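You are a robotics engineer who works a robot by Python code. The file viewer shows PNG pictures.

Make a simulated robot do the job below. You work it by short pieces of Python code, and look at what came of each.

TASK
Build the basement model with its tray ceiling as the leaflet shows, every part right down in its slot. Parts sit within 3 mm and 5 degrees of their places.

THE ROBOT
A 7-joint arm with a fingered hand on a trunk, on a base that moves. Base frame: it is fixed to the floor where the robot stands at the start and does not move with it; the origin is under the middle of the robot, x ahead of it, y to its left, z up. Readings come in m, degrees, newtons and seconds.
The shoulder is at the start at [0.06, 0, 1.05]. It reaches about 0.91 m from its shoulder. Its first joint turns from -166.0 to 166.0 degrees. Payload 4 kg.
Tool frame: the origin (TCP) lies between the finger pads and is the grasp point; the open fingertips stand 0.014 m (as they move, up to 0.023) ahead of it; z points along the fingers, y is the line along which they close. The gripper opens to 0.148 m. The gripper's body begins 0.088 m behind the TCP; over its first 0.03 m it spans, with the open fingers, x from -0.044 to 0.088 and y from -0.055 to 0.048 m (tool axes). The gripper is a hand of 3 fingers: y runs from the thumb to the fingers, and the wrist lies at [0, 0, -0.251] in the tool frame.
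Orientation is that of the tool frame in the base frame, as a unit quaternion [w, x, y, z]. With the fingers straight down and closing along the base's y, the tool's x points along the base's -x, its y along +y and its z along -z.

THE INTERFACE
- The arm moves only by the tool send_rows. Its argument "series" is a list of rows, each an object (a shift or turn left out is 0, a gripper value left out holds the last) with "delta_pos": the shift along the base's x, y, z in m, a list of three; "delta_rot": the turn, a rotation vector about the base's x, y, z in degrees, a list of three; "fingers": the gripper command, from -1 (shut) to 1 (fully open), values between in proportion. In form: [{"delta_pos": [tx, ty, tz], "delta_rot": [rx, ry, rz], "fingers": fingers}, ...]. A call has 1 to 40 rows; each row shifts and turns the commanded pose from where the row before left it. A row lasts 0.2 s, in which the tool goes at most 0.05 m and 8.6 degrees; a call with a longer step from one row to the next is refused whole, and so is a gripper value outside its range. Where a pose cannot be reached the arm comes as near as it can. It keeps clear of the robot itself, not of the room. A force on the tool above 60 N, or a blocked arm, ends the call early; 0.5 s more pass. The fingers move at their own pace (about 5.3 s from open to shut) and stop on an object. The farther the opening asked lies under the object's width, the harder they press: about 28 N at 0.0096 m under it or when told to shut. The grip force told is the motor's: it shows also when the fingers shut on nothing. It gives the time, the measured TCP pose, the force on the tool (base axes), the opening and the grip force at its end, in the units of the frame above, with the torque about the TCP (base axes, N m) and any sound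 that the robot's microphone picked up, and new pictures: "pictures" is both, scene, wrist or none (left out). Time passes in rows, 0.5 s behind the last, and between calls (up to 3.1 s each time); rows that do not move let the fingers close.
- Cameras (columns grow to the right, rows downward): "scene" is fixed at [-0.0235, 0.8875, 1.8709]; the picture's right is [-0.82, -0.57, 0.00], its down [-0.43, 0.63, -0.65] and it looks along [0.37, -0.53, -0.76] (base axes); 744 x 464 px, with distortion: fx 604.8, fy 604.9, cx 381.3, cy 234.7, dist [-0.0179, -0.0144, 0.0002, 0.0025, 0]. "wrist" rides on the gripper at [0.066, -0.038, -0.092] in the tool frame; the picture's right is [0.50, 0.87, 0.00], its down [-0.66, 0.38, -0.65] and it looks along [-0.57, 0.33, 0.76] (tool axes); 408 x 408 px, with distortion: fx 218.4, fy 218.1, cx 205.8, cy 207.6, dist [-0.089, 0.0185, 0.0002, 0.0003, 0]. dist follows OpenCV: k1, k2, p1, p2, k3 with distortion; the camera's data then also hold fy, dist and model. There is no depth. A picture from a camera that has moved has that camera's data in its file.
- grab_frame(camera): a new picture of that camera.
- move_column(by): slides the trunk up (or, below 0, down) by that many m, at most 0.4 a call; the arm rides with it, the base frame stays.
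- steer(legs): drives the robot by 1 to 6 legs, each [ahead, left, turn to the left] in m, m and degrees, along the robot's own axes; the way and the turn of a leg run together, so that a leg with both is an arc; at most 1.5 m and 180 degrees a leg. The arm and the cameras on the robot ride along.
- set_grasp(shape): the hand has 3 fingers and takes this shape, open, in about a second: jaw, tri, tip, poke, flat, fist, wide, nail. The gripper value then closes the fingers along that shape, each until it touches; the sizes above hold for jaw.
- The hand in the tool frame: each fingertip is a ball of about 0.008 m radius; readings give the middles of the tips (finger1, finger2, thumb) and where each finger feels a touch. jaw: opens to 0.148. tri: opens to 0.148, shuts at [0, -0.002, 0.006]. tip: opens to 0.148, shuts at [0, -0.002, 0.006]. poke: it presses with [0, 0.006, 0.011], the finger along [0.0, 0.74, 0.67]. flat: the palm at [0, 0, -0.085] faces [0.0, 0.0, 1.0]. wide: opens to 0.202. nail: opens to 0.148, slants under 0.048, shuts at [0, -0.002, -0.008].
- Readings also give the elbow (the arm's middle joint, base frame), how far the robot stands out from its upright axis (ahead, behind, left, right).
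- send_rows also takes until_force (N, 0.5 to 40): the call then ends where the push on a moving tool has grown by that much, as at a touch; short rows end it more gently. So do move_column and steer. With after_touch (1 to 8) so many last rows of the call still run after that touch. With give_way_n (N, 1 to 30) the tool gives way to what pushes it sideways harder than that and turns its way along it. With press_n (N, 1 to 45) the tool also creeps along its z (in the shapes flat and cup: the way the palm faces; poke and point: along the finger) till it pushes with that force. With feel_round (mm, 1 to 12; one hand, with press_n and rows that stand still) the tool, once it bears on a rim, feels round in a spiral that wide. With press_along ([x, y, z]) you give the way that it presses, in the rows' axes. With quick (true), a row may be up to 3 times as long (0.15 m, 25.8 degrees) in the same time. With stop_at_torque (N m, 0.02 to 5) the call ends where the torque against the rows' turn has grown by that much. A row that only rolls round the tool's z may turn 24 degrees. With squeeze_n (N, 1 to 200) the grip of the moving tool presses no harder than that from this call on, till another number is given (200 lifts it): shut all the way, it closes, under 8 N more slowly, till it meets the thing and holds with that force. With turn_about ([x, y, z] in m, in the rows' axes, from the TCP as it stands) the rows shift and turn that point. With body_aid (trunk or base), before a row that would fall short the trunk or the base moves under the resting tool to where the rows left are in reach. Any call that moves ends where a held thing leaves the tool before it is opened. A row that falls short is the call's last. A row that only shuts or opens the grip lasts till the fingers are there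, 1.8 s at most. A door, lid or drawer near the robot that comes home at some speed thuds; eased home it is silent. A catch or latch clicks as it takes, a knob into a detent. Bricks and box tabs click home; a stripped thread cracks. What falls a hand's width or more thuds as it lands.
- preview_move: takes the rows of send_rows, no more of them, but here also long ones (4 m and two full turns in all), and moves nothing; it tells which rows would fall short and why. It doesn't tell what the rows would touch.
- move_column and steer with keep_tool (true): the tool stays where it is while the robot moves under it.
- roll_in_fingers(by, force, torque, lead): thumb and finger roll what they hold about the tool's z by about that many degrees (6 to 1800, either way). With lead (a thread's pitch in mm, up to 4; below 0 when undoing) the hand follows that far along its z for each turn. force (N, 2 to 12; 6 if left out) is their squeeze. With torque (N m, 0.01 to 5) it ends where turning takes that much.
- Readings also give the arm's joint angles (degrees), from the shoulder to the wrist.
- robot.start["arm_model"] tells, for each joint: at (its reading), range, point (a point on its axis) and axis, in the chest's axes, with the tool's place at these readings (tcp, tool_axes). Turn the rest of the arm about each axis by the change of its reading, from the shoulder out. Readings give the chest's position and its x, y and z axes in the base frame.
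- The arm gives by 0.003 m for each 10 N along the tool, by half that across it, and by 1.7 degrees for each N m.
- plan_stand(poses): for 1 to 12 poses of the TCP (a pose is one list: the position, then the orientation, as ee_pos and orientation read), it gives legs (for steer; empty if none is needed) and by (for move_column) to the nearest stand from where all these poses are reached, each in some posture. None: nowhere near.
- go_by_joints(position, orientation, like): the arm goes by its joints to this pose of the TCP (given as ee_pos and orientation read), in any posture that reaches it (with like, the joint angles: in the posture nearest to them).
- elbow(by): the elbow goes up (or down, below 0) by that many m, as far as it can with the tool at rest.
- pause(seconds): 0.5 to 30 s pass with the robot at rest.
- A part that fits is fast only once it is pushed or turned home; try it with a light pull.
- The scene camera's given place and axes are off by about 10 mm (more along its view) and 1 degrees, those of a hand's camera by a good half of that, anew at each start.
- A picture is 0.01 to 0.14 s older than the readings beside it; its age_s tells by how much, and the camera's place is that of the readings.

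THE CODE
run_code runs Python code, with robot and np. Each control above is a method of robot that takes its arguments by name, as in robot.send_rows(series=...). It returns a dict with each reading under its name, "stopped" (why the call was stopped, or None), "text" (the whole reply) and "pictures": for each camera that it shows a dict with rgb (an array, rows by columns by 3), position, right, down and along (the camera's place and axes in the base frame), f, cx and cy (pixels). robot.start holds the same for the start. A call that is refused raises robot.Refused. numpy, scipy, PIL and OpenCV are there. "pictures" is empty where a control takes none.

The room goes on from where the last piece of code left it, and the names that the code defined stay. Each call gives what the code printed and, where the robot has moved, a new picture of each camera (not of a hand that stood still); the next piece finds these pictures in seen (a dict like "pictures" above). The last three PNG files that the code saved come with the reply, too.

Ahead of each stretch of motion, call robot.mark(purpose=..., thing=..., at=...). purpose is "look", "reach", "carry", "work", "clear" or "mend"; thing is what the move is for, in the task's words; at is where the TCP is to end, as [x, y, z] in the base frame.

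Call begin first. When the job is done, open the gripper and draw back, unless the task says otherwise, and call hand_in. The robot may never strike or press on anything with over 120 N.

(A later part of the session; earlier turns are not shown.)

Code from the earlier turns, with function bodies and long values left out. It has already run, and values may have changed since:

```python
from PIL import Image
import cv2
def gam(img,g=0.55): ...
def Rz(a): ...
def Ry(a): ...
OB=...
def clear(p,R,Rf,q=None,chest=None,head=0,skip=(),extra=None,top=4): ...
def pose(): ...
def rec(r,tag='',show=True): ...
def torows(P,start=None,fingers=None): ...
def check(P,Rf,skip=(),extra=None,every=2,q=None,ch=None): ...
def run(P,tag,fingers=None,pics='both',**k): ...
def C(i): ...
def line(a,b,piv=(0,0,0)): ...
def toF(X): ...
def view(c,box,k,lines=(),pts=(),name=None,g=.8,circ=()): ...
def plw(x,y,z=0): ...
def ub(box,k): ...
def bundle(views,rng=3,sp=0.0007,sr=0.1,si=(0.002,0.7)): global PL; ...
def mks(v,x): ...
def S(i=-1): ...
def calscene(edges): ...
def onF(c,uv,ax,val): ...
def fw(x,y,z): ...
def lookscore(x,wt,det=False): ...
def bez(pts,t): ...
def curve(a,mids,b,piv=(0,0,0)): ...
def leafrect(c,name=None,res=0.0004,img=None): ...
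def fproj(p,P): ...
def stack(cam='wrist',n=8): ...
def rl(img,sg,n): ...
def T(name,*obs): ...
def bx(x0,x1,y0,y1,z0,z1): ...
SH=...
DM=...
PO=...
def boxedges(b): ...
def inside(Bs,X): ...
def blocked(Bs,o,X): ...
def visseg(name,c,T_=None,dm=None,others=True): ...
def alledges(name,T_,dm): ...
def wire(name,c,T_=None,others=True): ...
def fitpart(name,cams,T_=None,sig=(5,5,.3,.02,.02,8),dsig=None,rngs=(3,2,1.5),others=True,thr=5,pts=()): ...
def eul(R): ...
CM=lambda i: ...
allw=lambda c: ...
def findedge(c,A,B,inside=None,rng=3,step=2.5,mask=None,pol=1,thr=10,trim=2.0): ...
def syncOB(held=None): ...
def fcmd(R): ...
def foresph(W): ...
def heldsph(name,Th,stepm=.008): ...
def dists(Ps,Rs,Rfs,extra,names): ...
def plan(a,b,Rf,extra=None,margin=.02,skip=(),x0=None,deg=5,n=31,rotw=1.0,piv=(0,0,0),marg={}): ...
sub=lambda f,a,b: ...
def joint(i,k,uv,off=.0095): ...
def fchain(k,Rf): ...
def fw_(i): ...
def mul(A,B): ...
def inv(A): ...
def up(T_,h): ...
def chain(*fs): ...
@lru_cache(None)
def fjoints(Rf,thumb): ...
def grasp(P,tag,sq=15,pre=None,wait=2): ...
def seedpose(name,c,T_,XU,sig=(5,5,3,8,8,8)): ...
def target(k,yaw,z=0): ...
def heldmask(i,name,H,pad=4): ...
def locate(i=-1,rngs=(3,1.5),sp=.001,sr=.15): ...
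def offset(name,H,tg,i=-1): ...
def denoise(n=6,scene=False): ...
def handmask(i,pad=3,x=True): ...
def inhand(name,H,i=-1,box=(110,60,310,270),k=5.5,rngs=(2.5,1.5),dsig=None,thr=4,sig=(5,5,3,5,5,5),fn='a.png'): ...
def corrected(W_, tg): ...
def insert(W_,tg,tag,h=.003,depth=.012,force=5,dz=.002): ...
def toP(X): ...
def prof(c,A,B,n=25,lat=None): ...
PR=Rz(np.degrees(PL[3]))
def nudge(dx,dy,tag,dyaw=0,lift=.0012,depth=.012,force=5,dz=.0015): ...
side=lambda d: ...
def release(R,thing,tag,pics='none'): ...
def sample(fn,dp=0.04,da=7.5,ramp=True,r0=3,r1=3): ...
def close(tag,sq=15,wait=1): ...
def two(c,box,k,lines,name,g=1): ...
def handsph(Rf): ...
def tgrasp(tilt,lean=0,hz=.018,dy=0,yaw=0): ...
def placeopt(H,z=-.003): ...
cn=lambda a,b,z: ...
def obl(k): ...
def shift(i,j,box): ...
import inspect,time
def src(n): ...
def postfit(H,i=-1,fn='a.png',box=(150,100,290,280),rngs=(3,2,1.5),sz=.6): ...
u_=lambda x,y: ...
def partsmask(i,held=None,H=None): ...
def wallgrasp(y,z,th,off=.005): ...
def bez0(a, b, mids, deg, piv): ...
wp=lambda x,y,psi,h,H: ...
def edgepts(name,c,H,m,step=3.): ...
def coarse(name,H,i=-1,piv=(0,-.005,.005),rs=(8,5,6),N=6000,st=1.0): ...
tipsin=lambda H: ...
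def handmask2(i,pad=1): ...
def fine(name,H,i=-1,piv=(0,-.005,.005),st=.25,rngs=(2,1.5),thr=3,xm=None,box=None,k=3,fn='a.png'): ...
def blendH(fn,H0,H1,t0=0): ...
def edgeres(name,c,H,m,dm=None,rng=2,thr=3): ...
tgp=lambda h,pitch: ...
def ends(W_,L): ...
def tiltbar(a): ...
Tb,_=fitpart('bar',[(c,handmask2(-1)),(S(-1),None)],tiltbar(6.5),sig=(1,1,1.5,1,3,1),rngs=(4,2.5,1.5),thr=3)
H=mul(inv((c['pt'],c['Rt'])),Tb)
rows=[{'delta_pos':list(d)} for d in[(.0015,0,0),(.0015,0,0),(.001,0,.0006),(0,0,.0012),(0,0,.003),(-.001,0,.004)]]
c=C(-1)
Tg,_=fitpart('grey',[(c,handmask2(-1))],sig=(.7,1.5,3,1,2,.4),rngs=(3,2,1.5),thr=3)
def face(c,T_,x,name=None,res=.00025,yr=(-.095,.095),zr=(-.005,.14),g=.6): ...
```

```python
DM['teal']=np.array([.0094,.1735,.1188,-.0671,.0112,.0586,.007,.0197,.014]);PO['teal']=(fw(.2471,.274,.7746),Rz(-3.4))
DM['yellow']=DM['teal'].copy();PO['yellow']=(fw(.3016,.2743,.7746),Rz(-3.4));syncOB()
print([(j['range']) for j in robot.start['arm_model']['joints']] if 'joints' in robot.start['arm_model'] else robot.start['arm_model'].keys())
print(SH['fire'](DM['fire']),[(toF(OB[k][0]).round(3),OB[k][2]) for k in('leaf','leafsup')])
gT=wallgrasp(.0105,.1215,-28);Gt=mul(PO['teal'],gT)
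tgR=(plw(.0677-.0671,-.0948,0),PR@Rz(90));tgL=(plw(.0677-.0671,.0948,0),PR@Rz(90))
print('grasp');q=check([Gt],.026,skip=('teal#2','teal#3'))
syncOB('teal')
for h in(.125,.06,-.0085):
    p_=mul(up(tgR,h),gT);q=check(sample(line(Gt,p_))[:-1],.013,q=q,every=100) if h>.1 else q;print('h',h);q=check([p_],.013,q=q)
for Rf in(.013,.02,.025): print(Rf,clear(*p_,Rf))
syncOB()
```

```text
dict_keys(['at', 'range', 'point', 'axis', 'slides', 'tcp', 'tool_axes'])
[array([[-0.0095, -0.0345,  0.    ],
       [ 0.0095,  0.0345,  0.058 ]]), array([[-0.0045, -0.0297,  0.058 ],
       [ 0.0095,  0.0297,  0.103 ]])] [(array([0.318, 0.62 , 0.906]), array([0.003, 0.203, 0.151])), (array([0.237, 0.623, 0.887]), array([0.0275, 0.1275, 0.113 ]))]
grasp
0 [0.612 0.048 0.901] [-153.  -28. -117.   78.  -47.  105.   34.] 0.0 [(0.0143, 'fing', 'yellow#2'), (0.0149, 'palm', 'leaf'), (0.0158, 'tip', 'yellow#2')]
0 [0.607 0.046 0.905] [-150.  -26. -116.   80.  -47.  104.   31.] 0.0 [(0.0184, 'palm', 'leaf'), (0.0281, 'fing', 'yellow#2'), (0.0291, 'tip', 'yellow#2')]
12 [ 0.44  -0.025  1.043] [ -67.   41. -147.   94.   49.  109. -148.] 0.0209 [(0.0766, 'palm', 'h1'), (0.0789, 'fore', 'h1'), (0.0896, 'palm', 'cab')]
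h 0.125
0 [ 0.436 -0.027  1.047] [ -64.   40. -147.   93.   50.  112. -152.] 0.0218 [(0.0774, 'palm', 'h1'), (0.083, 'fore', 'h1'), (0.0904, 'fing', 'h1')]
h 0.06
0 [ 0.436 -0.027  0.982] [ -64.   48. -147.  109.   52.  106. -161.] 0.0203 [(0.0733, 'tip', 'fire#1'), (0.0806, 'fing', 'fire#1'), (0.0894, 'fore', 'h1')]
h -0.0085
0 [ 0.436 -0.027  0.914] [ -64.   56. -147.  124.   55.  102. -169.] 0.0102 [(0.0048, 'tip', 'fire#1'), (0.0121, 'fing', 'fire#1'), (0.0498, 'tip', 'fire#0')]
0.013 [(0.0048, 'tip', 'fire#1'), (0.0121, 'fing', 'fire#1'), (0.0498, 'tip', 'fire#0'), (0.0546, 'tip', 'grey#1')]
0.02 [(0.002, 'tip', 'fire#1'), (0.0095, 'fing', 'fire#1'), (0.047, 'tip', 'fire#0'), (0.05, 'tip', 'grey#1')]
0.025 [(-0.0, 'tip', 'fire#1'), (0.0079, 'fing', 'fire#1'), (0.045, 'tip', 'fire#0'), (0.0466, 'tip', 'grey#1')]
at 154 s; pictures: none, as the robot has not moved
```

```python
print(robot.start['arm_model']['range']);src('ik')
t0=time.time()
fnT=plan(pose(),Gt,.026,margin=.02,x0=[-.005,0,.035,0,-.07,0],deg=6,n=35,marg={'grey':.012,'teal':.011,'yellow':.016,'cab':.028,'h1':.028,'bar':.012},rotw=1.0)
P=sample(fnT,dp=.025);print(len(P),time.time()-t0);check(P,.026,every=1)
syncOB('teal');Ht=inv(gT)
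a=up(Gt,.02);b=mul(up(tgR,.122),gT)
fnC=plan(a,b,.013,extra=heldsph('teal',Ht),margin=.022,x0=[.01,.01,.07,0,-.03,0],deg=7,n=40,rotw=[3,3,.5],marg={'rack':.012,'plate':.015,'cab':.028,'h1':.028})
P2=sample(fnC,dp=.03,da=6);print(len(P2),time.time()-t0)
print([(eul(PR.T@mul(p,Ht)[1]).round(0).tolist()) for p in P2[::2]])
syncOB()
print(robot.preview_move(series=torows(P+[a]+P2[1::2]+[b,mul(up(tgR,.06),gT),mul(up(tgR,-.008),gT)]))['text'])
```

```text
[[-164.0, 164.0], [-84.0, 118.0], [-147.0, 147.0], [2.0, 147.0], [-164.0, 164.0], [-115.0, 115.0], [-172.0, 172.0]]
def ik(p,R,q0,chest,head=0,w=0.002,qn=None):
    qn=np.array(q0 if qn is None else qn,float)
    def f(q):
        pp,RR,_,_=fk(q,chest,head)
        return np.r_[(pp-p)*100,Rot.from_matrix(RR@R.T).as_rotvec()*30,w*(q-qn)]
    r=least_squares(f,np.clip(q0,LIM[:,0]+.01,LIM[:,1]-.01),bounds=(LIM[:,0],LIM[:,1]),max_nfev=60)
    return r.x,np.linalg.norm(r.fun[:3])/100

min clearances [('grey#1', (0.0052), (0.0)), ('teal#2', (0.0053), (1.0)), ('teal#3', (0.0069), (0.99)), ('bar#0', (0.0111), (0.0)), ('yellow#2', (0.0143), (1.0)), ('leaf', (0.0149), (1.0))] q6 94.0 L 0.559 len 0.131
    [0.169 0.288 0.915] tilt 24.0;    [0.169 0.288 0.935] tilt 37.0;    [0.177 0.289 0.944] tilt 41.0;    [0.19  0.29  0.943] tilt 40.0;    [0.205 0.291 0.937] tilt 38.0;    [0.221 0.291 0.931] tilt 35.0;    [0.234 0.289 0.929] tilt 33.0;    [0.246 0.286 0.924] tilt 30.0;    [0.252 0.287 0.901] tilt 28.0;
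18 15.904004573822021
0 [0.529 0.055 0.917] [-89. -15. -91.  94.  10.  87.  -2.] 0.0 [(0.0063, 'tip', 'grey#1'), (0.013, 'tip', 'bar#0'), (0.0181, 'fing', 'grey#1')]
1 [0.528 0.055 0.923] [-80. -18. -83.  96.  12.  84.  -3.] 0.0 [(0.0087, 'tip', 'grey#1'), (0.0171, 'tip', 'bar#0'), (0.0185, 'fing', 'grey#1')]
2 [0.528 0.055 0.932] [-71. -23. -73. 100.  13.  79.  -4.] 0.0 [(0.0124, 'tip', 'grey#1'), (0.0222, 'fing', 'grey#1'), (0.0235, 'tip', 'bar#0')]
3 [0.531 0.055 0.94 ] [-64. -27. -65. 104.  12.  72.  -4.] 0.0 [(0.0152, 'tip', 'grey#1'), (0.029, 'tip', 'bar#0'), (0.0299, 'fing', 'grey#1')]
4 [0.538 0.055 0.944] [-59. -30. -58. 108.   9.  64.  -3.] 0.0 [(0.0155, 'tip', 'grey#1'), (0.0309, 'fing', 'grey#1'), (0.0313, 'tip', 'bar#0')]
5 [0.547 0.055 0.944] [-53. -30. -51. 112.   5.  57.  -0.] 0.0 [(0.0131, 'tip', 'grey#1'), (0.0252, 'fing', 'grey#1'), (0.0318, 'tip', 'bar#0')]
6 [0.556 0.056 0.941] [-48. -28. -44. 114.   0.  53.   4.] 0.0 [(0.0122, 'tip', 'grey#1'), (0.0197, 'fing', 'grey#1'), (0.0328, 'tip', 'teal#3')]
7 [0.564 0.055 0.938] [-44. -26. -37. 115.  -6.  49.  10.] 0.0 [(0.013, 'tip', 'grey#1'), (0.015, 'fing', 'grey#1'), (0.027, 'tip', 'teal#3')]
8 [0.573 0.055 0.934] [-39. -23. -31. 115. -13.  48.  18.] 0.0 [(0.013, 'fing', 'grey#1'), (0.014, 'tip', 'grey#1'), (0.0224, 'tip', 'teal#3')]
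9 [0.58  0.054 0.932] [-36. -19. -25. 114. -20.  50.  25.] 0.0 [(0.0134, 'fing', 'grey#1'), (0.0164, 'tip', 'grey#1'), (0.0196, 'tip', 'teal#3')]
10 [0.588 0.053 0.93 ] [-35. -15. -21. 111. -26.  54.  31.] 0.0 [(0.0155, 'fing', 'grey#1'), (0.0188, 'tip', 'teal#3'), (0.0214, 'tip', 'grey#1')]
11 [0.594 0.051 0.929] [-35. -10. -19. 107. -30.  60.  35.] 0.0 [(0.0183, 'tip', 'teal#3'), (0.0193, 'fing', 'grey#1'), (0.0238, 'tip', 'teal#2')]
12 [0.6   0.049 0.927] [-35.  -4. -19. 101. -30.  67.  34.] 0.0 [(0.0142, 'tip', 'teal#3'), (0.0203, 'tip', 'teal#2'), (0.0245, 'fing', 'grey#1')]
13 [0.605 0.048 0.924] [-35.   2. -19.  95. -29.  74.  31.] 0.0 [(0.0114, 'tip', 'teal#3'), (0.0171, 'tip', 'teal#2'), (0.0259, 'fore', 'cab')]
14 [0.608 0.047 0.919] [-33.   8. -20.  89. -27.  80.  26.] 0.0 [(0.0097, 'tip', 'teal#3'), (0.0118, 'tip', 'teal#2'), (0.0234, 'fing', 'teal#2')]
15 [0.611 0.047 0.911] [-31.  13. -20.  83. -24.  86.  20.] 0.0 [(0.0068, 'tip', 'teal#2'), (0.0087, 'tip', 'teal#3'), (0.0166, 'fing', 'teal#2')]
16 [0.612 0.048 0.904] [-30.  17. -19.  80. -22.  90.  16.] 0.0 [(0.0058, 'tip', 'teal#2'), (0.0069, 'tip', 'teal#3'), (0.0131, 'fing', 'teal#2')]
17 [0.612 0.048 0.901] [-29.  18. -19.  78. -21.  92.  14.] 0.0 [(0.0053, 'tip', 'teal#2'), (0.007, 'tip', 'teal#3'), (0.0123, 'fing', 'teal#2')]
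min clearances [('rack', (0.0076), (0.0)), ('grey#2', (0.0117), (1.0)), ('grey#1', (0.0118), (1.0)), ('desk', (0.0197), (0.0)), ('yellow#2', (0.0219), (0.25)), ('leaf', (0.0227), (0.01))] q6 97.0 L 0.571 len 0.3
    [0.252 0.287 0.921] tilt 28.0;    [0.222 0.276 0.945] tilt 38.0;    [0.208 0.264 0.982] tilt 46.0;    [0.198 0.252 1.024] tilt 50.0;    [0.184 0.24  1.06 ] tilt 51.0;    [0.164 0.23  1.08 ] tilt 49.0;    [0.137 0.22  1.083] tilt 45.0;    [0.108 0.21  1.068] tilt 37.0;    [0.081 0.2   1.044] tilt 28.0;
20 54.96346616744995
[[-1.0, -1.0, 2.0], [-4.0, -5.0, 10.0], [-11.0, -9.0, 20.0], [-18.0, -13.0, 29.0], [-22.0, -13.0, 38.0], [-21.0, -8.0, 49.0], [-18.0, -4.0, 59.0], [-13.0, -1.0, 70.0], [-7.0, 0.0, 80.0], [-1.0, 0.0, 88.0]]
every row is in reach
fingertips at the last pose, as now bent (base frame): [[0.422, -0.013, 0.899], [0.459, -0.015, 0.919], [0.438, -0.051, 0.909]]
at 154 s; pictures: scene, wrist
```

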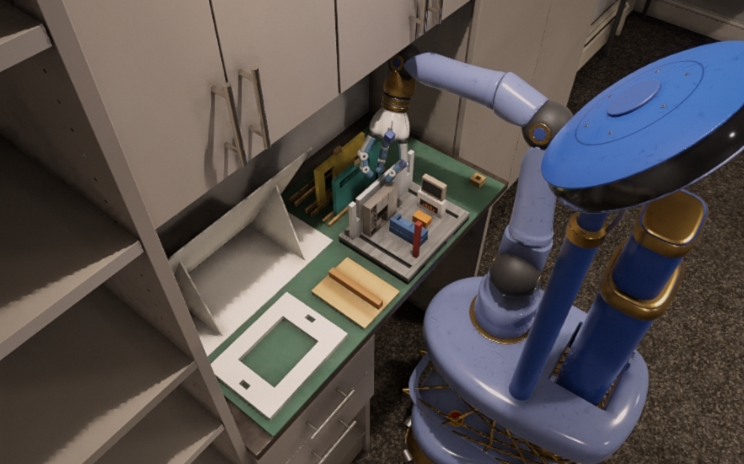

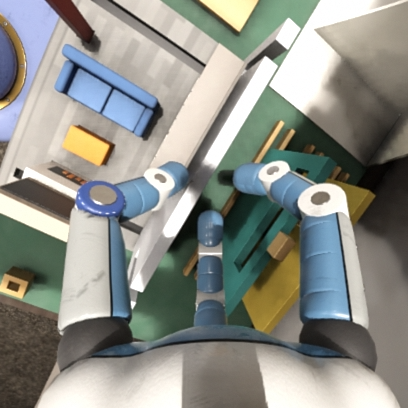

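```python
fnT=plan(pose(),Gt,.026,margin=.02,x0=[-.005,0,.04,0,-.07,0],deg=6,n=35,marg={'grey':.02,'teal':.014,'yellow':.016,'cab':.028,'h1':.028,'bar':.016},rotw=1.0)
P=sample(sub(fnT,0,.87),dp=.02);check(P,.026,every=2)
robot.mark(purpose='reach',thing='window wall',at=Gt[0].tolist())
r=run(P,'to teal')
denoise(5,True);c=C(-1)
Tt,_=fitpart('teal',[(c,handmask2(-1))],sig=(3,3,3,.3,1.5,1),rngs=(4,2.5,1.5),thr=3)
view(c,(0,0,408,408),2.6,wire('grey',c)+wire('yellow',c)+wire('teal',c,Tt),name='a.png',g=.7)
view(S(-1),(250,60,550,300),4,name='b.png')
```

```text
min clearances [('grey#1', (0.0052), (0.0)), ('teal#2', (0.0053), (1.0)), ('teal#3', (0.0066), (0.99)), ('bar#0', (0.0111), (0.0)), ('yellow#2', (0.0143), (1.0)), ('leaf', (0.0149), (1.0))] q6 94.0 L 0.559 len 0.141
    [0.169 0.288 0.915] tilt 24.0;    [0.17  0.29  0.941] tilt 39.0;    [0.182 0.292 0.951] tilt 42.0;    [0.199 0.293 0.948] tilt 39.0;    [0.215 0.294 0.941] tilt 35.0;    [0.228 0.294 0.935] tilt 35.0;    [0.238 0.293 0.933] tilt 34.0;    [0.245 0.29  0.929] tilt 32.0;    [0.252 0.287 0.901] tilt 28.0;
0 [0.529 0.055 0.918] [-89. -16. -91.  94.  10.  87.  -2.] 0.0 [(0.0063, 'tip', 'grey#1'), (0.0133, 'tip', 'bar#0'), (0.0182, 'fing', 'grey#1')]
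2 [0.529 0.056 0.933] [-73. -22. -75.  99.  13.  80.  -4.] 0.0 [(0.0138, 'tip', 'grey#1'), (0.0232, 'fing', 'grey#1'), (0.0255, 'tip', 'bar#0')]
4 [0.539 0.057 0.95 ] [-60. -29. -60. 107.  11.  66.  -4.] 0.0 [(0.0218, 'tip', 'grey#1'), (0.0362, 'fing', 'grey#1'), (0.0376, 'tip', 'bar#0')]
6 [0.558 0.058 0.949] [-51. -27. -47. 111.   2.  55.   3.] 0.0 [(0.0199, 'tip', 'grey#1'), (0.0279, 'fing', 'grey#1'), (0.0356, 'tip', 'teal#3')]
8 [0.575 0.058 0.941] [-42. -22. -34. 112. -10.  51.  15.] 0.0 [(0.0208, 'fing', 'grey#1'), (0.0213, 'tip', 'grey#1'), (0.0268, 'tip', 'teal#3')]
10 [0.588 0.057 0.935] [-37. -16. -23. 111. -25.  54.  30.] 0.0 [(0.0203, 'fing', 'grey#1'), (0.0235, 'tip', 'teal#3'), (0.0243, 'tip', 'grey#1')]
12 [0.598 0.055 0.933] [-37.  -7. -19. 104. -33.  65.  37.] 0.0 [(0.018, 'tip', 'teal#3'), (0.0251, 'tip', 'teal#2'), (0.0255, 'fing', 'grey#1')]
14 [0.604 0.052 0.931] [-37.   3. -19.  94. -32.  77.  32.] 0.0 [(0.0146, 'tip', 'teal#3'), (0.0214, 'tip', 'teal#2'), (0.0255, 'fore', 'cab')]
15 [0.605 0.052 0.929] [-36.   5. -19.  92. -31.  79.  31.] 0.0 [(0.0138, 'tip', 'teal#3'), (0.0195, 'tip', 'teal#2'), (0.0251, 'fore', 'cab')]
| to teal W58 S57 time: 157.6; ee_pos: [0.6052, 0.0518, 0.9277]; orientation: [0.275, 0.729, 0.624, -0.062]; ft_force: [0.0, 0.5, 0.5]; ft_torque: [0.02, -0.01, 0.01]; width: 0.0335; grip_force: 0.0; fingertips: [[0.0211, 0.0116, 0.0059], [-0.0215, 0.0117, 0.0059], [0.0, -0.0242, 0.0059]]; joint angles: [-27.8, 5.0, -10.3, 91.4, -31.9, 79.2, 31.4]; joints allow a turn about the tool's z of: [140.0, -200.0]
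teal d [-0.84  0.49 -0.43 -0.54 -0.15 -0.3 ] sd [0.08 0.2  0.19 0.08 0.05 0.05] n [(257, np.float64(0.19))] dims
at 158 s; pictures: scene, wrist, a.png, b.png
```

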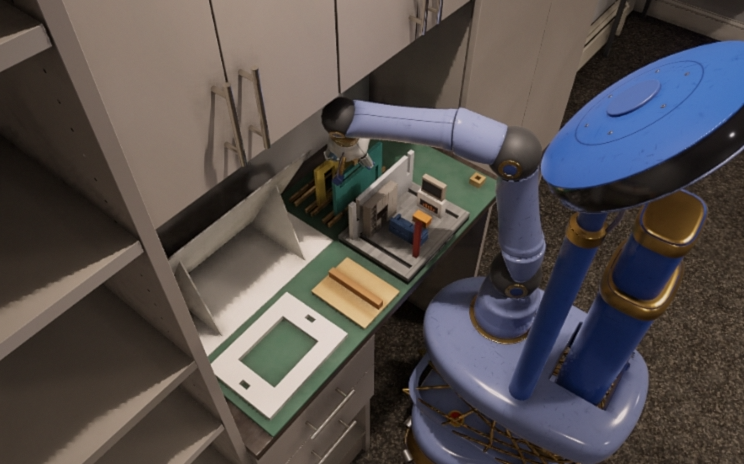

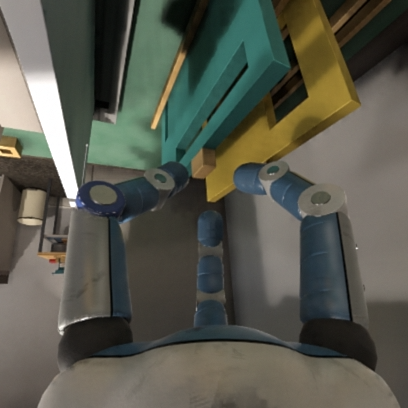

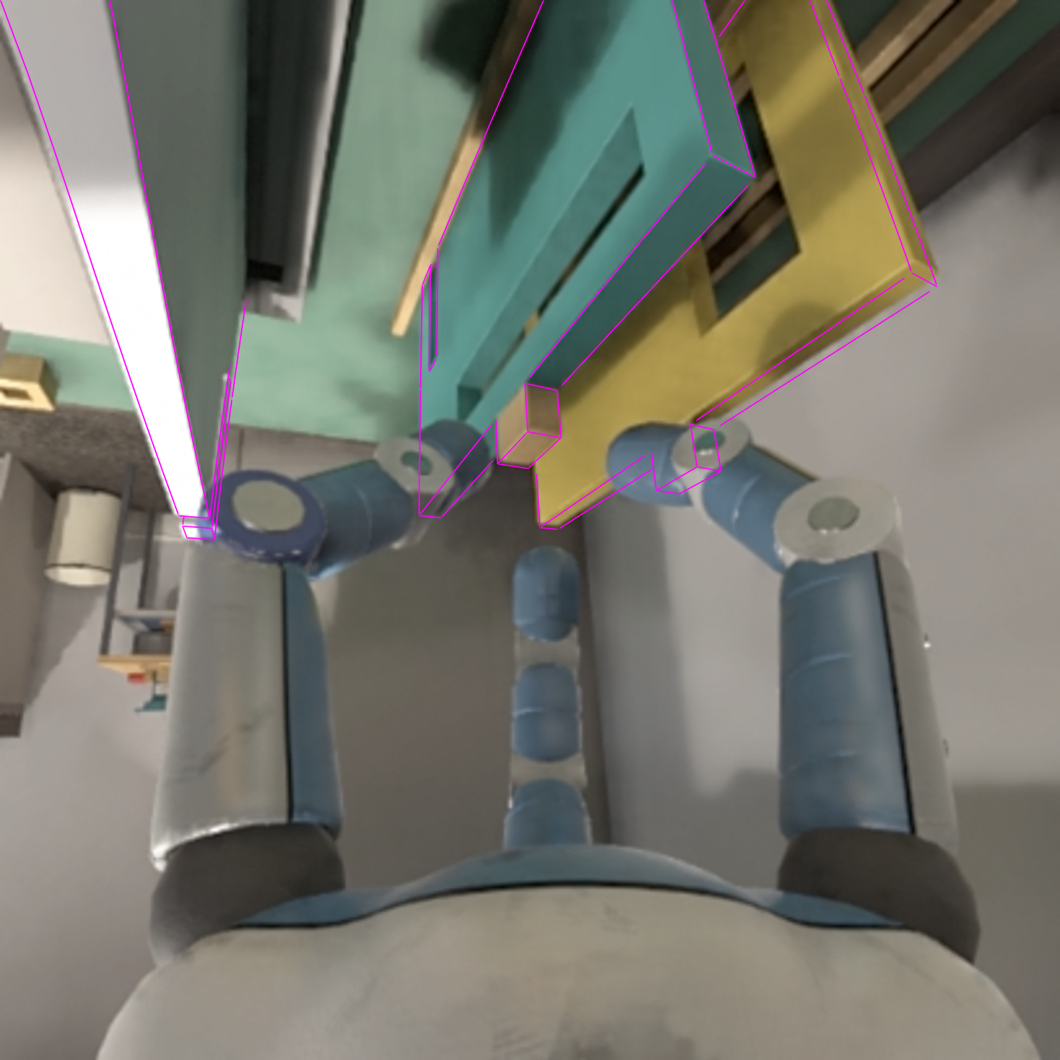

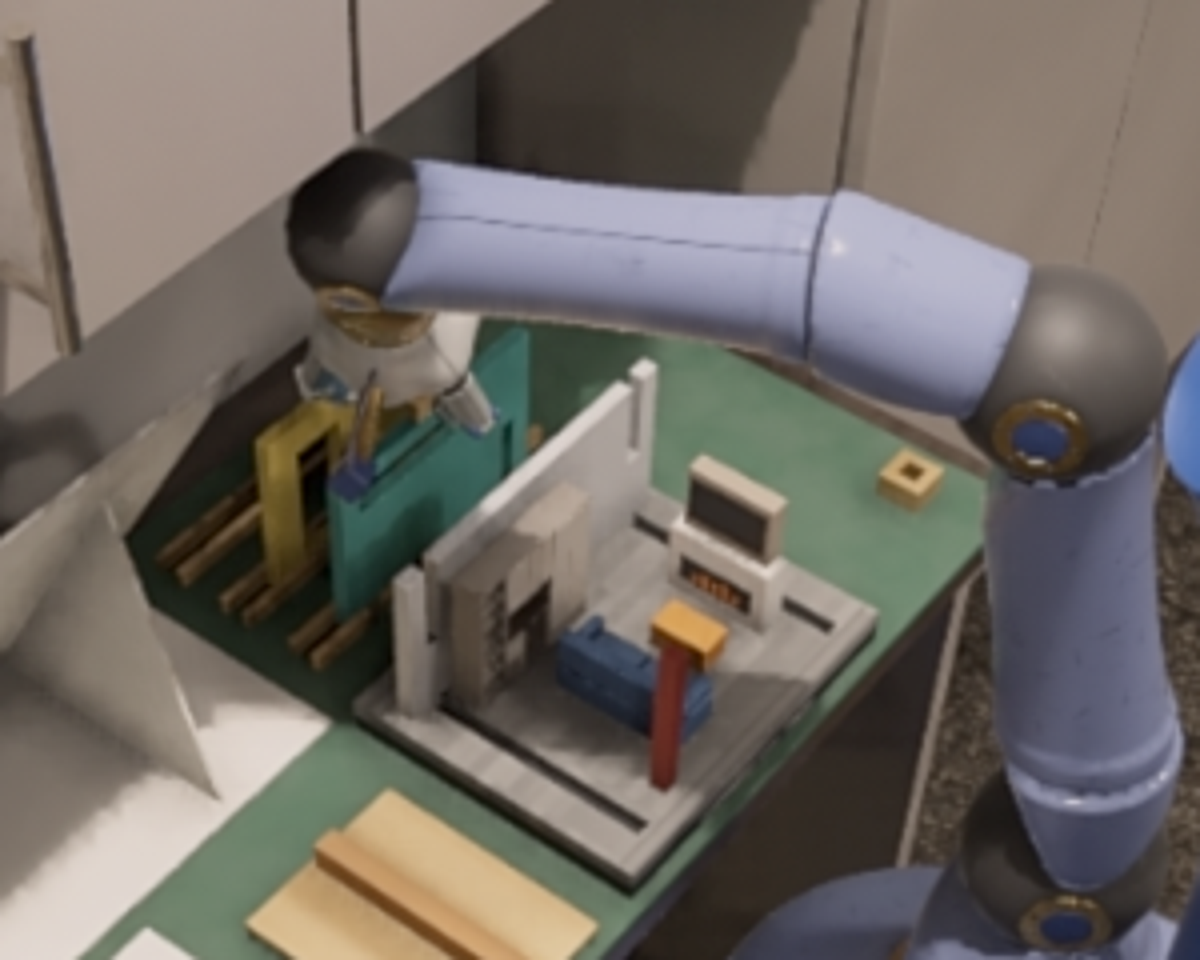

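```python
def sh_teal(d):
    t,L,Hh,sc,sw,sh,tc,tl,th,y0,y1,z0,z1=d;b=lambda a,b_,c,e:bx(-t/2,t/2,a,b_,c,e)
    return [b(-L/2,sc-sw/2,0,Hh),b(sc-sw/2,sc+sw/2,sh,Hh),b(sc+sw/2,y0,0,Hh),b(tc-tl/2,tc+tl/2,Hh,Hh+th),b(y0,y1,0,z0),b(y0,y1,z1,Hh),b(y1,L/2,0,Hh)]
SH['teal']=SH['yellow']=sh_teal
DM['teal']=np.r_[DM['teal'][:9],-.037,.071,.087,.106];DM['yellow']=np.r_[DM['yellow'][:9],.025,.062,.017,.097]
def railmask(c):
    m=np.zeros(c['rgb'].shape[:2],'u1');return m
for k,vs in(('teal',(47,48,50,52,53,57,58)),('yellow',(47,50,52,57,58))):
    Tn,dn=fitpart(k,[(C(i),handmask2(i)) for i in vs],sig=(1,1,.01,.01,1,.5),dsig=[.01,.01,.01,.01,.01,.01,1,1,1,1,1,3,1],rngs=(3,2,1.5),thr=3);DM[k]=dn
syncOB()
Tt,_=fitpart('teal',[(c,handmask2(-1))],sig=(3,3,3,.1,1.5,1),rngs=(4,2.5,1.5),thr=3)
gp=Tt[0]+Tt[1]@[0,.0105,.1215];print(toF(gp))
Gt=mul((gp-Rz(-3.4)@[0,.0105,.1215],Rz(-3.4)),gT);Gt=(Gt[0]+pose()[0]-c['pt'],Gt[1])
fn=plan(pose(),Gt,.025,margin=.02,x0=[.003,0,.003,0,0,0],deg=3,n=15,marg={'teal':.012,'yellow':.014,'cab':.028},rotw=1.0)
P=sample(fn,dp=.01,da=5,r1=4);check(P,.025,every=1)
r=run(P,'astride teal')
denoise(4);c=C(-1)
Tt,_=fitpart('teal',[(c,handmask2(-1))],Tt,sig=(3,3,3,.2,1.5,1),rngs=(4,2.5,1.5),thr=3)
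Ht=mul(inv((c['pt'],c['Rt'])),Tt);tipsin(Ht)
view(c,(0,0,408,408),2.6,wire('teal',c,Tt),name='a.png',g=.7)
```

```text
teal d [ 0.14  0.22 -0.01 -0.01 -0.07  0.01] sd [0.04 0.04 0.01 0.01 0.02 0.01] n [(374, np.float64(0.47)), (345, np.float64(0.69)), (368, np.float64(0.45)), (187, np.float64(0.25)), (176, np.float64(0.23)), (230, np.float64(0.23)), (264, np.float64(1.25))] dims [  9.4 173.5 118.8 -67.1  11.2  58.6   7.   19.7  14.3 -37.5  72.1  86.2
 106.4]
yellow d [ 0.13  1.06  0.   -0.01 -0.01 -0.06] sd [0.06 0.03 0.01 0.01 0.03 0.02] n [(175, np.float64(0.54)), (268, np.float64(0.23)), (112, np.float64(0.47)), (79, np.float64(0.42)), (135, np.float64(0.27))] dims [  9.4 173.5 118.8 -67.1  11.2  58.6   5.8  18.9  13.6  25.6  61.7   9.6
  97.2]
teal d [-0.69  0.47 -0.85 -0.4  -0.06 -0.27] sd [0.07 0.16 0.15 0.05 0.04 0.04] n [(409, np.float64(0.25))] dims 
[0.2462 0.2858 0.8952]
min clearances [('teal#5', (0.0029), (1.0)), ('teal#3', (0.0044), (1.0)), ('leaf', (0.0138), (1.0)), ('yellow#5', (0.0162), (0.98)), ('yellow#6', (0.0167), (1.0)), ('teal#6', (0.0172), (1.0))] q6 93.0 L 0.557 len 0.066
    [0.245 0.29  0.928] tilt 33.0;    [0.239 0.297 0.925] tilt 35.0;    [0.237 0.298 0.927] tilt 37.0;    [0.238 0.297 0.93 ] tilt 37.0;    [0.241 0.293 0.933] tilt 37.0;    [0.245 0.289 0.934] tilt 35.0;    [0.248 0.286 0.929] tilt 33.0;    [0.251 0.285 0.919] tilt 30.0;    [0.25  0.287 0.899] tilt 28.0;
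0 [0.603 0.054 0.927] [-28.   5. -10.  92. -33.  79.  33.] 0.0 [(0.0132, 'tip', 'teal#3'), (0.0163, 'tip', 'teal#5'), (0.0276, 'fing', 'teal#5')]
1 [0.599 0.059 0.925] [-30.   5.  -9.  93. -35.  80.  38.] 0.0 [(0.0142, 'tip', 'teal#5'), (0.0148, 'tip', 'teal#3'), (0.0245, 'palm', 'leaf')]
2 [0.598 0.059 0.93 ] [-31.   6.  -9.  91. -37.  83.  43.] 0.0 [(0.0153, 'tip', 'teal#3'), (0.0186, 'tip', 'teal#5'), (0.0197, 'palm', 'leaf')]
3 [0.604 0.052 0.934] [-29.   9. -10.  87. -34.  86.  39.] 0.0 [(0.0143, 'tip', 'teal#3'), (0.0206, 'palm', 'leaf'), (0.0233, 'tip', 'teal#5')]
4 [0.608 0.047 0.93 ] [-27.  11. -11.  83. -31.  88.  33.] 0.0 [(0.0115, 'tip', 'teal#3'), (0.0204, 'tip', 'teal#5'), (0.0221, 'palm', 'leaf')]
5 [0.61  0.046 0.923] [-25.  13. -11.  81. -28.  90.  28.] 0.0 [(0.009, 'tip', 'teal#3'), (0.014, 'tip', 'teal#5'), (0.0211, 'palm', 'leaf')]
6 [0.611 0.046 0.914] [-23.  15. -10.  80. -26.  91.  23.] 0.0 [(0.0073, 'tip', 'teal#5'), (0.0081, 'tip', 'teal#3'), (0.0182, 'fing', 'teal#5')]
7 [0.611 0.047 0.906] [-23.  16. -10.  79. -25.  91.  20.] 0.0 [(0.0046, 'tip', 'teal#5'), (0.0056, 'tip', 'teal#3'), (0.0131, 'fing', 'teal#5')]
8 [0.61  0.048 0.902] [-22.  17. -10.  79. -24.  92.  18.] 0.0 [(0.0035, 'tip', 'teal#5'), (0.0046, 'tip', 'teal#3'), (0.0107, 'fing', 'teal#5')]
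9 [0.61  0.048 0.899] [-22.  17. -10.  79. -24.  92.  17.] 0.0 [(0.0029, 'tip', 'teal#5'), (0.0044, 'tip', 'teal#3'), (0.01, 'fing', 'teal#5')]
| astride teal W59 S58 time: 159.9; ee_pos: [0.6119, 0.0504, 0.8996]; orientation: [0.169, 0.709, 0.662, -0.177]; ft_force: [0.1, -0.3, 0.2]; ft_torque: [-0.03, -0.03, -0.02]; width: 0.0335; grip_force: 0.1; fingertips: [[0.0211, 0.0116, 0.0059], [-0.0215, 0.0117, 0.0059], [0.0, -0.0242, 0.0059]]; joint angles: [-22.2, 17.6, -9.8, 78.2, -24.2, 92.3, 17.3]; joints allow a turn about the tool's z of: [160.0, -190.0]
teal d [0.46 1.7  1.35 0.18 0.11 0.26] sd [0.05 0.12 0.14 0.06 0.03 0.03] n [(390, np.float64(0.24))] dims 
tips in part [[16.8, 28.4, 110.3], [16.5, -9.2, 130.3], [-19.2, 10.1, 120.0]]
at 160 s; pictures: scene, wrist, a.png
```

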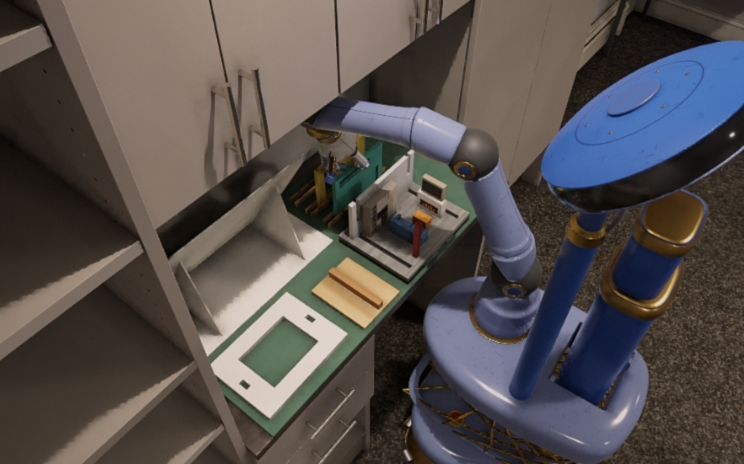

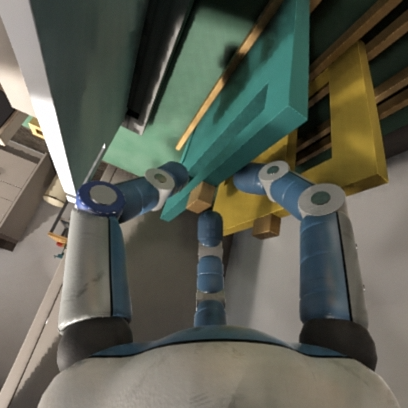

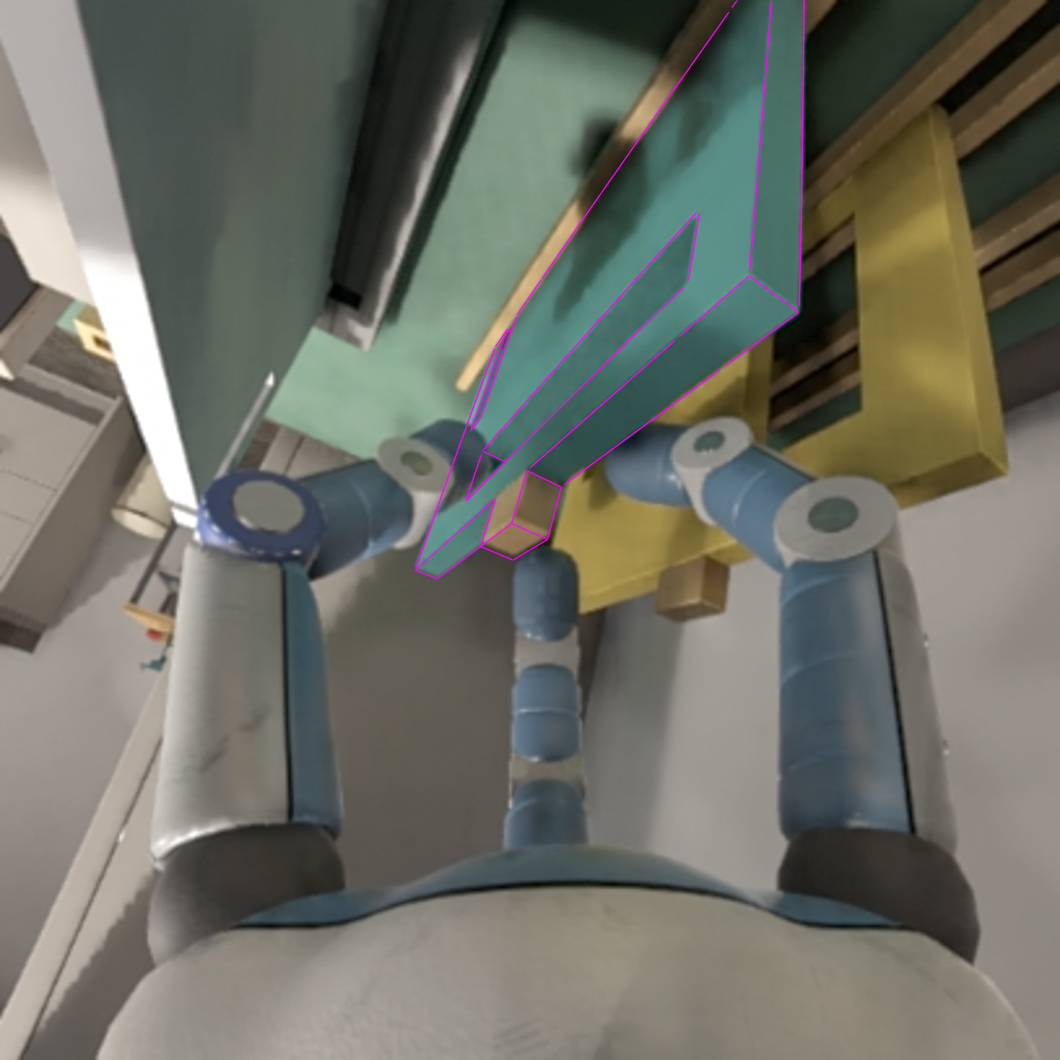

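```python
r=rec(robot.send_rows(series=[{'delta_pos':[-.0003,.0007,.0008]},{'fingers':-1},{},{}],pictures='both',squeeze_n=10),'grip teal')
denoise(4);c=C(-1)
Ht=fine('teal',mul(inv((c['pt'],c['Rt'])),Tt),st=1.5,rngs=(4,2.5,1.5),box=(130,0,330,260),k=3.4);tipsin(Ht)
W_=offset('teal',Ht,Tt)
```

```text
| grip teal W60 S59 time: 162.0; ee_pos: [0.612, 0.0517, 0.8993]; orientation: [0.17, 0.709, 0.661, -0.176]; ft_force: [-0.2, -0.4, 0.6]; mean force: [-0.32, -0.2, -0.16]; ft_torque: [0.02, 0.01, 0.0]; width: 0.0114; grip_force: 9.9; fingertips: [[0.007, 0.005, 0.0041], [-0.0044, 0.0055, 0.0052], [-0.0002, -0.0162, 0.0063]]; touch: [-, [-0.0016, 0.0004, 0.0054], [0.0002, -0.0105, 0.0056]]; joint angles: [-22.3, 17.5, -9.8, 78.2, -24.2, 92.4, 17.4]; joints allow a turn about the tool's z of: [160.0, -190.0]
fine teal [-1.16 -0.06 -0.02  1.24 -1.54 -0.6 ] sd [0.05 0.1  0.07 0.06 0.1  0.22] 422 2.07 [ 0.0475 -0.0054  0.1163] [-152.07    0.93   89.34]
tips in part [[11.8, 16.6, 118.0], [12.1, 6.0, 122.4], [-9.6, 9.6, 119.6]]
off target (plate axes, mm) [ 0.71  1.24 -0.03] deg [-0.07 -1.01  0.56]
at 162 s; pictures: scene, wrist, a.png
```

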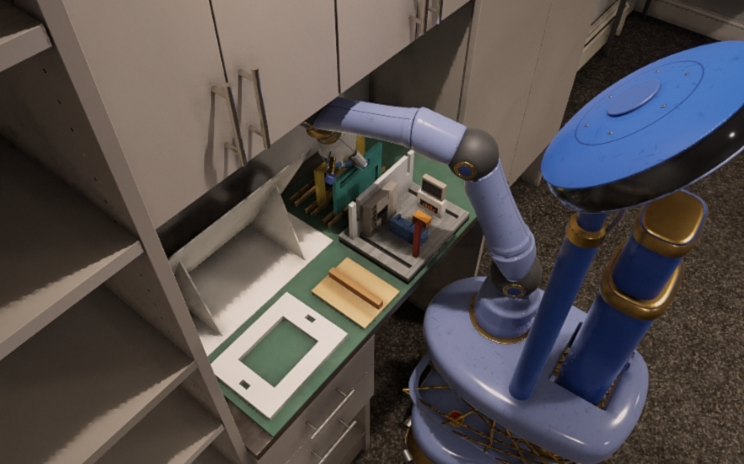

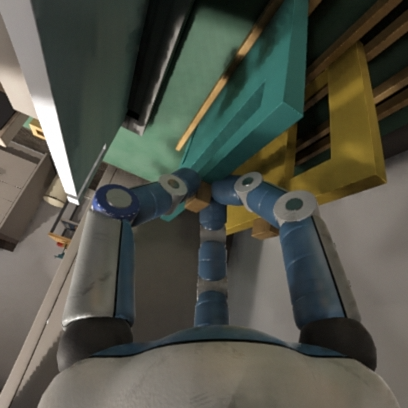

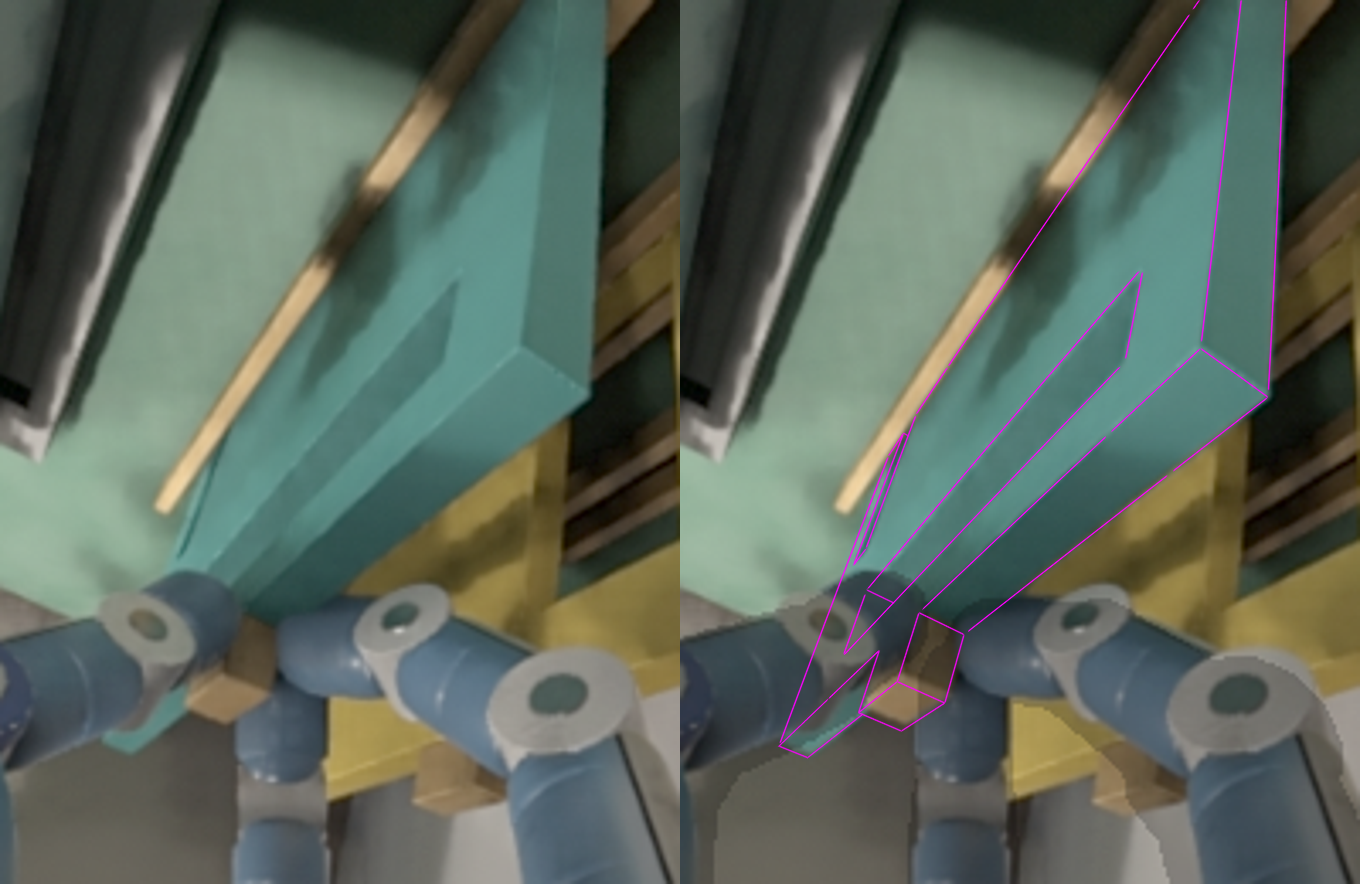

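```python
Ht=fine('teal',coarse('teal',Ht,rs=(3,3,3),st=1.5),st=1,rngs=(2.5,1.5));tipsin(Ht)
syncOB('teal')
robot.mark(purpose='carry',thing='window wall',at=mul(up(tgR,-.007),inv(Ht))[0].tolist())
r=run(sample(line(pose(),up(pose(),.018)),dp=.007,r1=2),'lift teal')
denoise(4)
Ht2=fine('teal',coarse('teal',Ht,rs=(10,8,10)),st=.6,box=(130,0,330,260),k=3.4);tipsin(Ht2);W_=offset('teal',Ht2,Tt)
```

```text
coarse [(np.float64(-0.63), [-0.1, 0.2, 0.1, 0.2, 0.5, 1.3]), (np.float64(-0.63), [-0.1, 0.1, 0.1, 0.2, 0.5, 1.3])]
fine teal [ 0.37 -0.09 -0.16  0.05  0.33  0.7 ] sd [0.05 0.08 0.07 0.06 0.08 0.18] 426 0.49 [ 0.0479 -0.0052  0.1183] [-152.      0.66   89.27]
tips in part [[10.9, 17.3, 120.0], [11.3, 6.8, 124.4], [-10.4, 10.3, 121.5]]
| lift teal W61 S60 time: 163.3; ee_pos: [0.6119, 0.0496, 0.9184]; orientation: [0.17, 0.708, 0.662, -0.175]; ft_force: [0.3, 0.6, -0.8]; ft_torque: [-0.01, 0.03, -0.02]; width: 0.0114; grip_force: 10.0; fingertips: [[0.007, 0.005, 0.0041], [-0.0044, 0.0055, 0.0052], [-0.0002, -0.0162, 0.0063]]; touch: [-, [-0.0017, 0.0011, 0.0045], [0.0, -0.0112, 0.0064]]; joint angles: [-22.2, 17.6, -9.8, 74.8, -24.3, 95.3, 15.9]; joints allow a turn about the tool's z of: [160.0, -190.0]
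coarse [(np.float64(-0.623), [-0.9, 0.7, -0.6, -0.0, 0.0, -0.4]), (np.float64(-0.623), [-0.9, 0.7, -0.6, -0.1, 0.1, -0.2])]
fine teal [-0.04  0.23 -0.05  0.2  -0.04  0.08] sd [0.04 0.08 0.06 0.06 0.09 0.19] 454 0.32 [ 0.0499 -0.0038  0.1171] [-151.07    1.64   88.61]
tips in part [[11.0, 16.8, 119.6], [11.2, 6.3, 124.1], [-10.4, 10.2, 121.4]]
off target (plate axes, mm) [ 2.02  1.75 16.59] deg [ 0.98 -1.28  1.63]
at 163 s; pictures: scene, wrist, a.png
```

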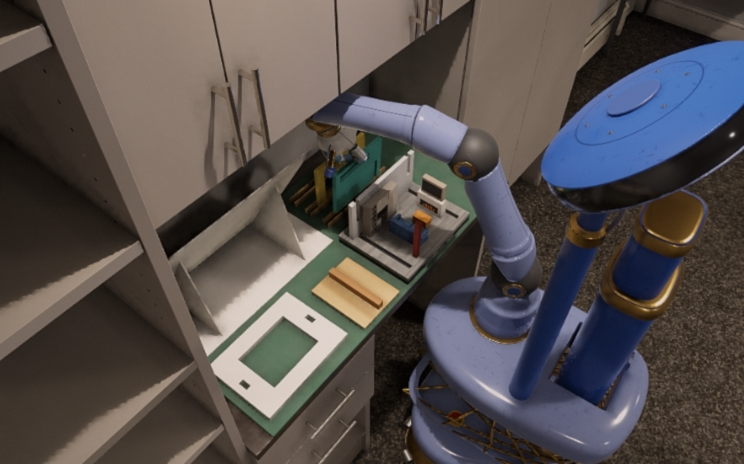

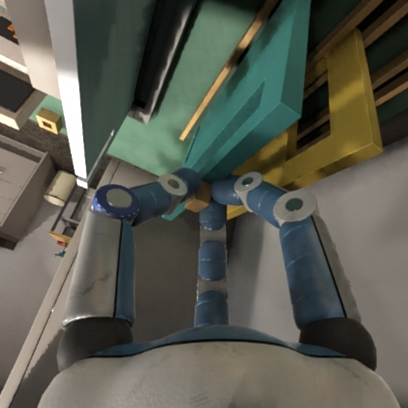

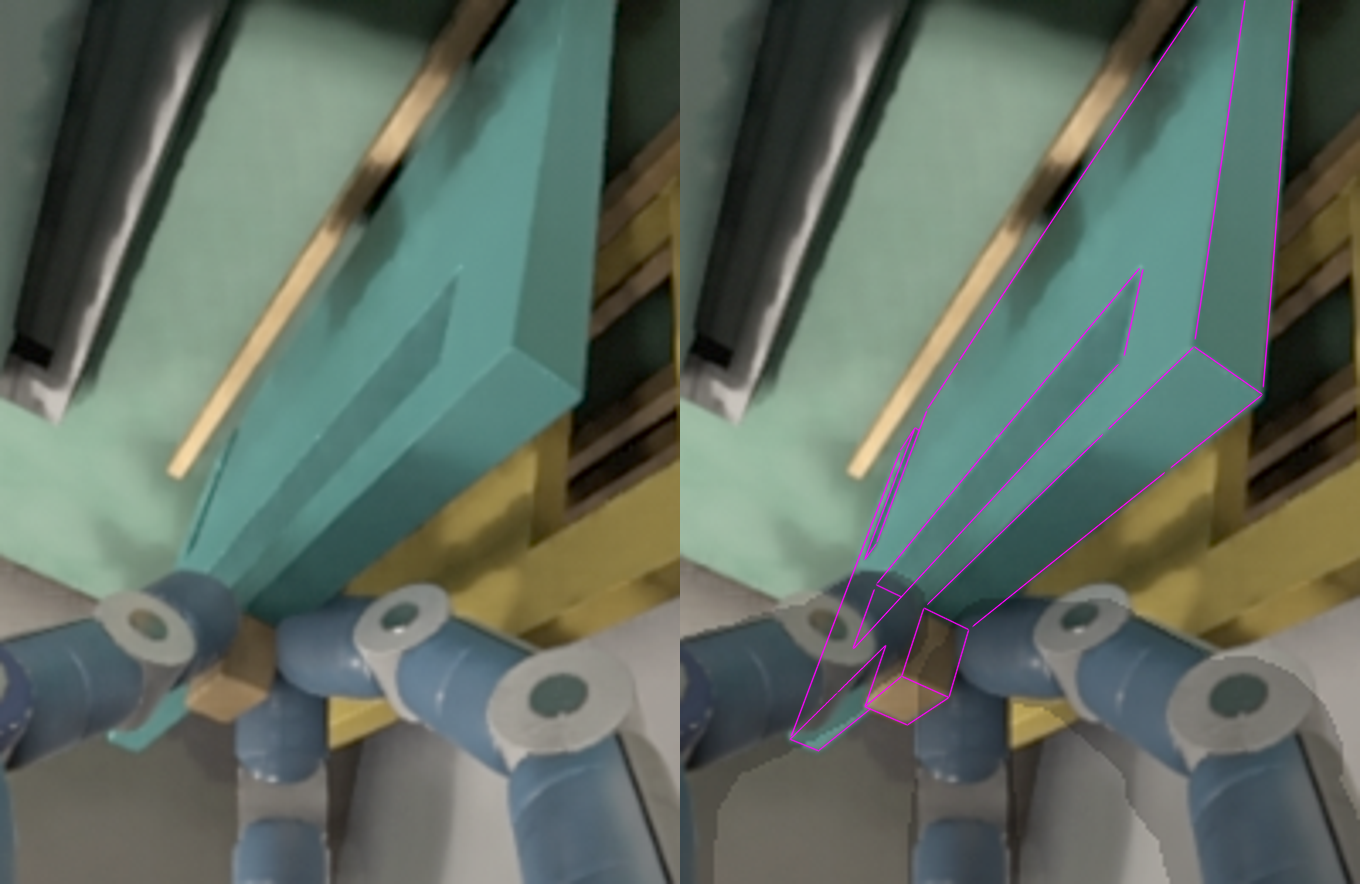

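```python
Ht=Ht2;a=pose();b=mul(up(tgR,.125),inv(Ht));ex=heldsph('teal',Ht,.012)
fnA=plan(a,b,.013,extra=ex,margin=.018,x0=bez0(a,b,[wp(*v,Ht) for v in[(.235,.27,25,.03),(.225,.25,40,.07),(.2,.23,50,.15),(.15,.21,70,.165)]],8,np.zeros(3)),deg=8,n=40,rotw=[9,9,.3],marg={'rack':.012,'plate':.015,'cab':.022,'h1':.022})
PA=sample(fnA,dp=.03,da=6);print(len(PA),[(eul(PR.T@mul(p,Ht)[1]).round(0).tolist()) for p in PA[::2]])
```

```text
min clearances [('rack', (0.0035), (0.0)), ('grey#2', (0.0148), (1.0)), ('grey#1', (0.0148), (1.0)), ('plate#0', (0.0148), (0.15)), ('desk', (0.0156), (0.0)), ('yellow#0', (0.0166), (0.4))] q6 96.0 L 0.569 len 0.384
    [0.252 0.288 0.918] tilt 28.0;    [0.24  0.227 0.933] tilt 33.0;    [0.234 0.197 0.964] tilt 39.0;    [0.231 0.198 1.006] tilt 43.0;    [0.225 0.22  1.043] tilt 45.0;    [0.209 0.245 1.064] tilt 44.0;    [0.179 0.257 1.065] tilt 40.0;    [0.134 0.244 1.055] tilt 35.0;    [0.081 0.201 1.048] tilt 29.0;
23 [[0.0, -2.0, 4.0], [-1.0, -3.0, 13.0], [-3.0, -4.0, 25.0], [-6.0, -6.0, 37.0], [-11.0, -6.0, 48.0], [-14.0, -4.0, 60.0], [-16.0, -2.0, 72.0], [-15.0, 1.0, 83.0], [-13.0, 3.0, 95.0], [-8.0, 4.0, 102.0], [-2.0, 1.0, 95.0], [0.0, 0.0, 90.0]]
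at 163 s; pictures: none, as the robot has not moved
```

```python
fnB=plan(a,b,.013,extra=ex,margin=.02,x0=bez0(a,b,[wp(*v,Ht) for v in[(.235,.21,15,.028),(.235,.14,40,.028),(.22,.11,70,.03),(.17,.115,88,.07),(.12,.135,90,.14),(.095,.165,90,.155)]],8,np.zeros(3)),deg=8,n=40,rotw=[9,9,.4],marg={'rack':.012,'plate':.012,'cab':.022,'h1':.024})
PB=sample(fnB,dp=.03,da=6);print(len(PB),[(eul(PR.T@mul(p,Ht)[1]).round(0).tolist()) for p in PB[::2]])
```

```text
min clearances [('rack', (0.0035), (0.0)), ('plate#0', (0.0108), (0.35)), ('grey#2', (0.0148), (1.0)), ('grey#1', (0.0148), (1.0)), ('desk', (0.0156), (0.0)), ('yellow#0', (0.0193), (0.16))] q6 96.0 L 0.569 len 0.379
    [0.252 0.288 0.918] tilt 28.0;    [0.257 0.221 0.928] tilt 30.0;    [0.263 0.177 0.932] tilt 32.0;    [0.257 0.151 0.94 ] tilt 33.0;    [0.234 0.139 0.958] tilt 33.0;    [0.198 0.137 0.986] tilt 33.0;    [0.157 0.146 1.02 ] tilt 32.0;    [0.117 0.166 1.048] tilt 30.0;    [0.081 0.201 1.048] tilt 29.0;
23 [[1.0, -1.0, 4.0], [-0.0, -2.0, 13.0], [-1.0, -3.0, 25.0], [-2.0, -3.0, 37.0], [-3.0, -3.0, 48.0], [-4.0, -2.0, 60.0], [-4.0, -1.0, 72.0], [-4.0, -0.0, 84.0], [-4.0, 0.0, 91.0], [-2.0, 0.0, 91.0], [-1.0, 0.0, 89.0], [0.0, 0.0, 90.0]]
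at 163 s; pictures: none, as the robot has not moved
```

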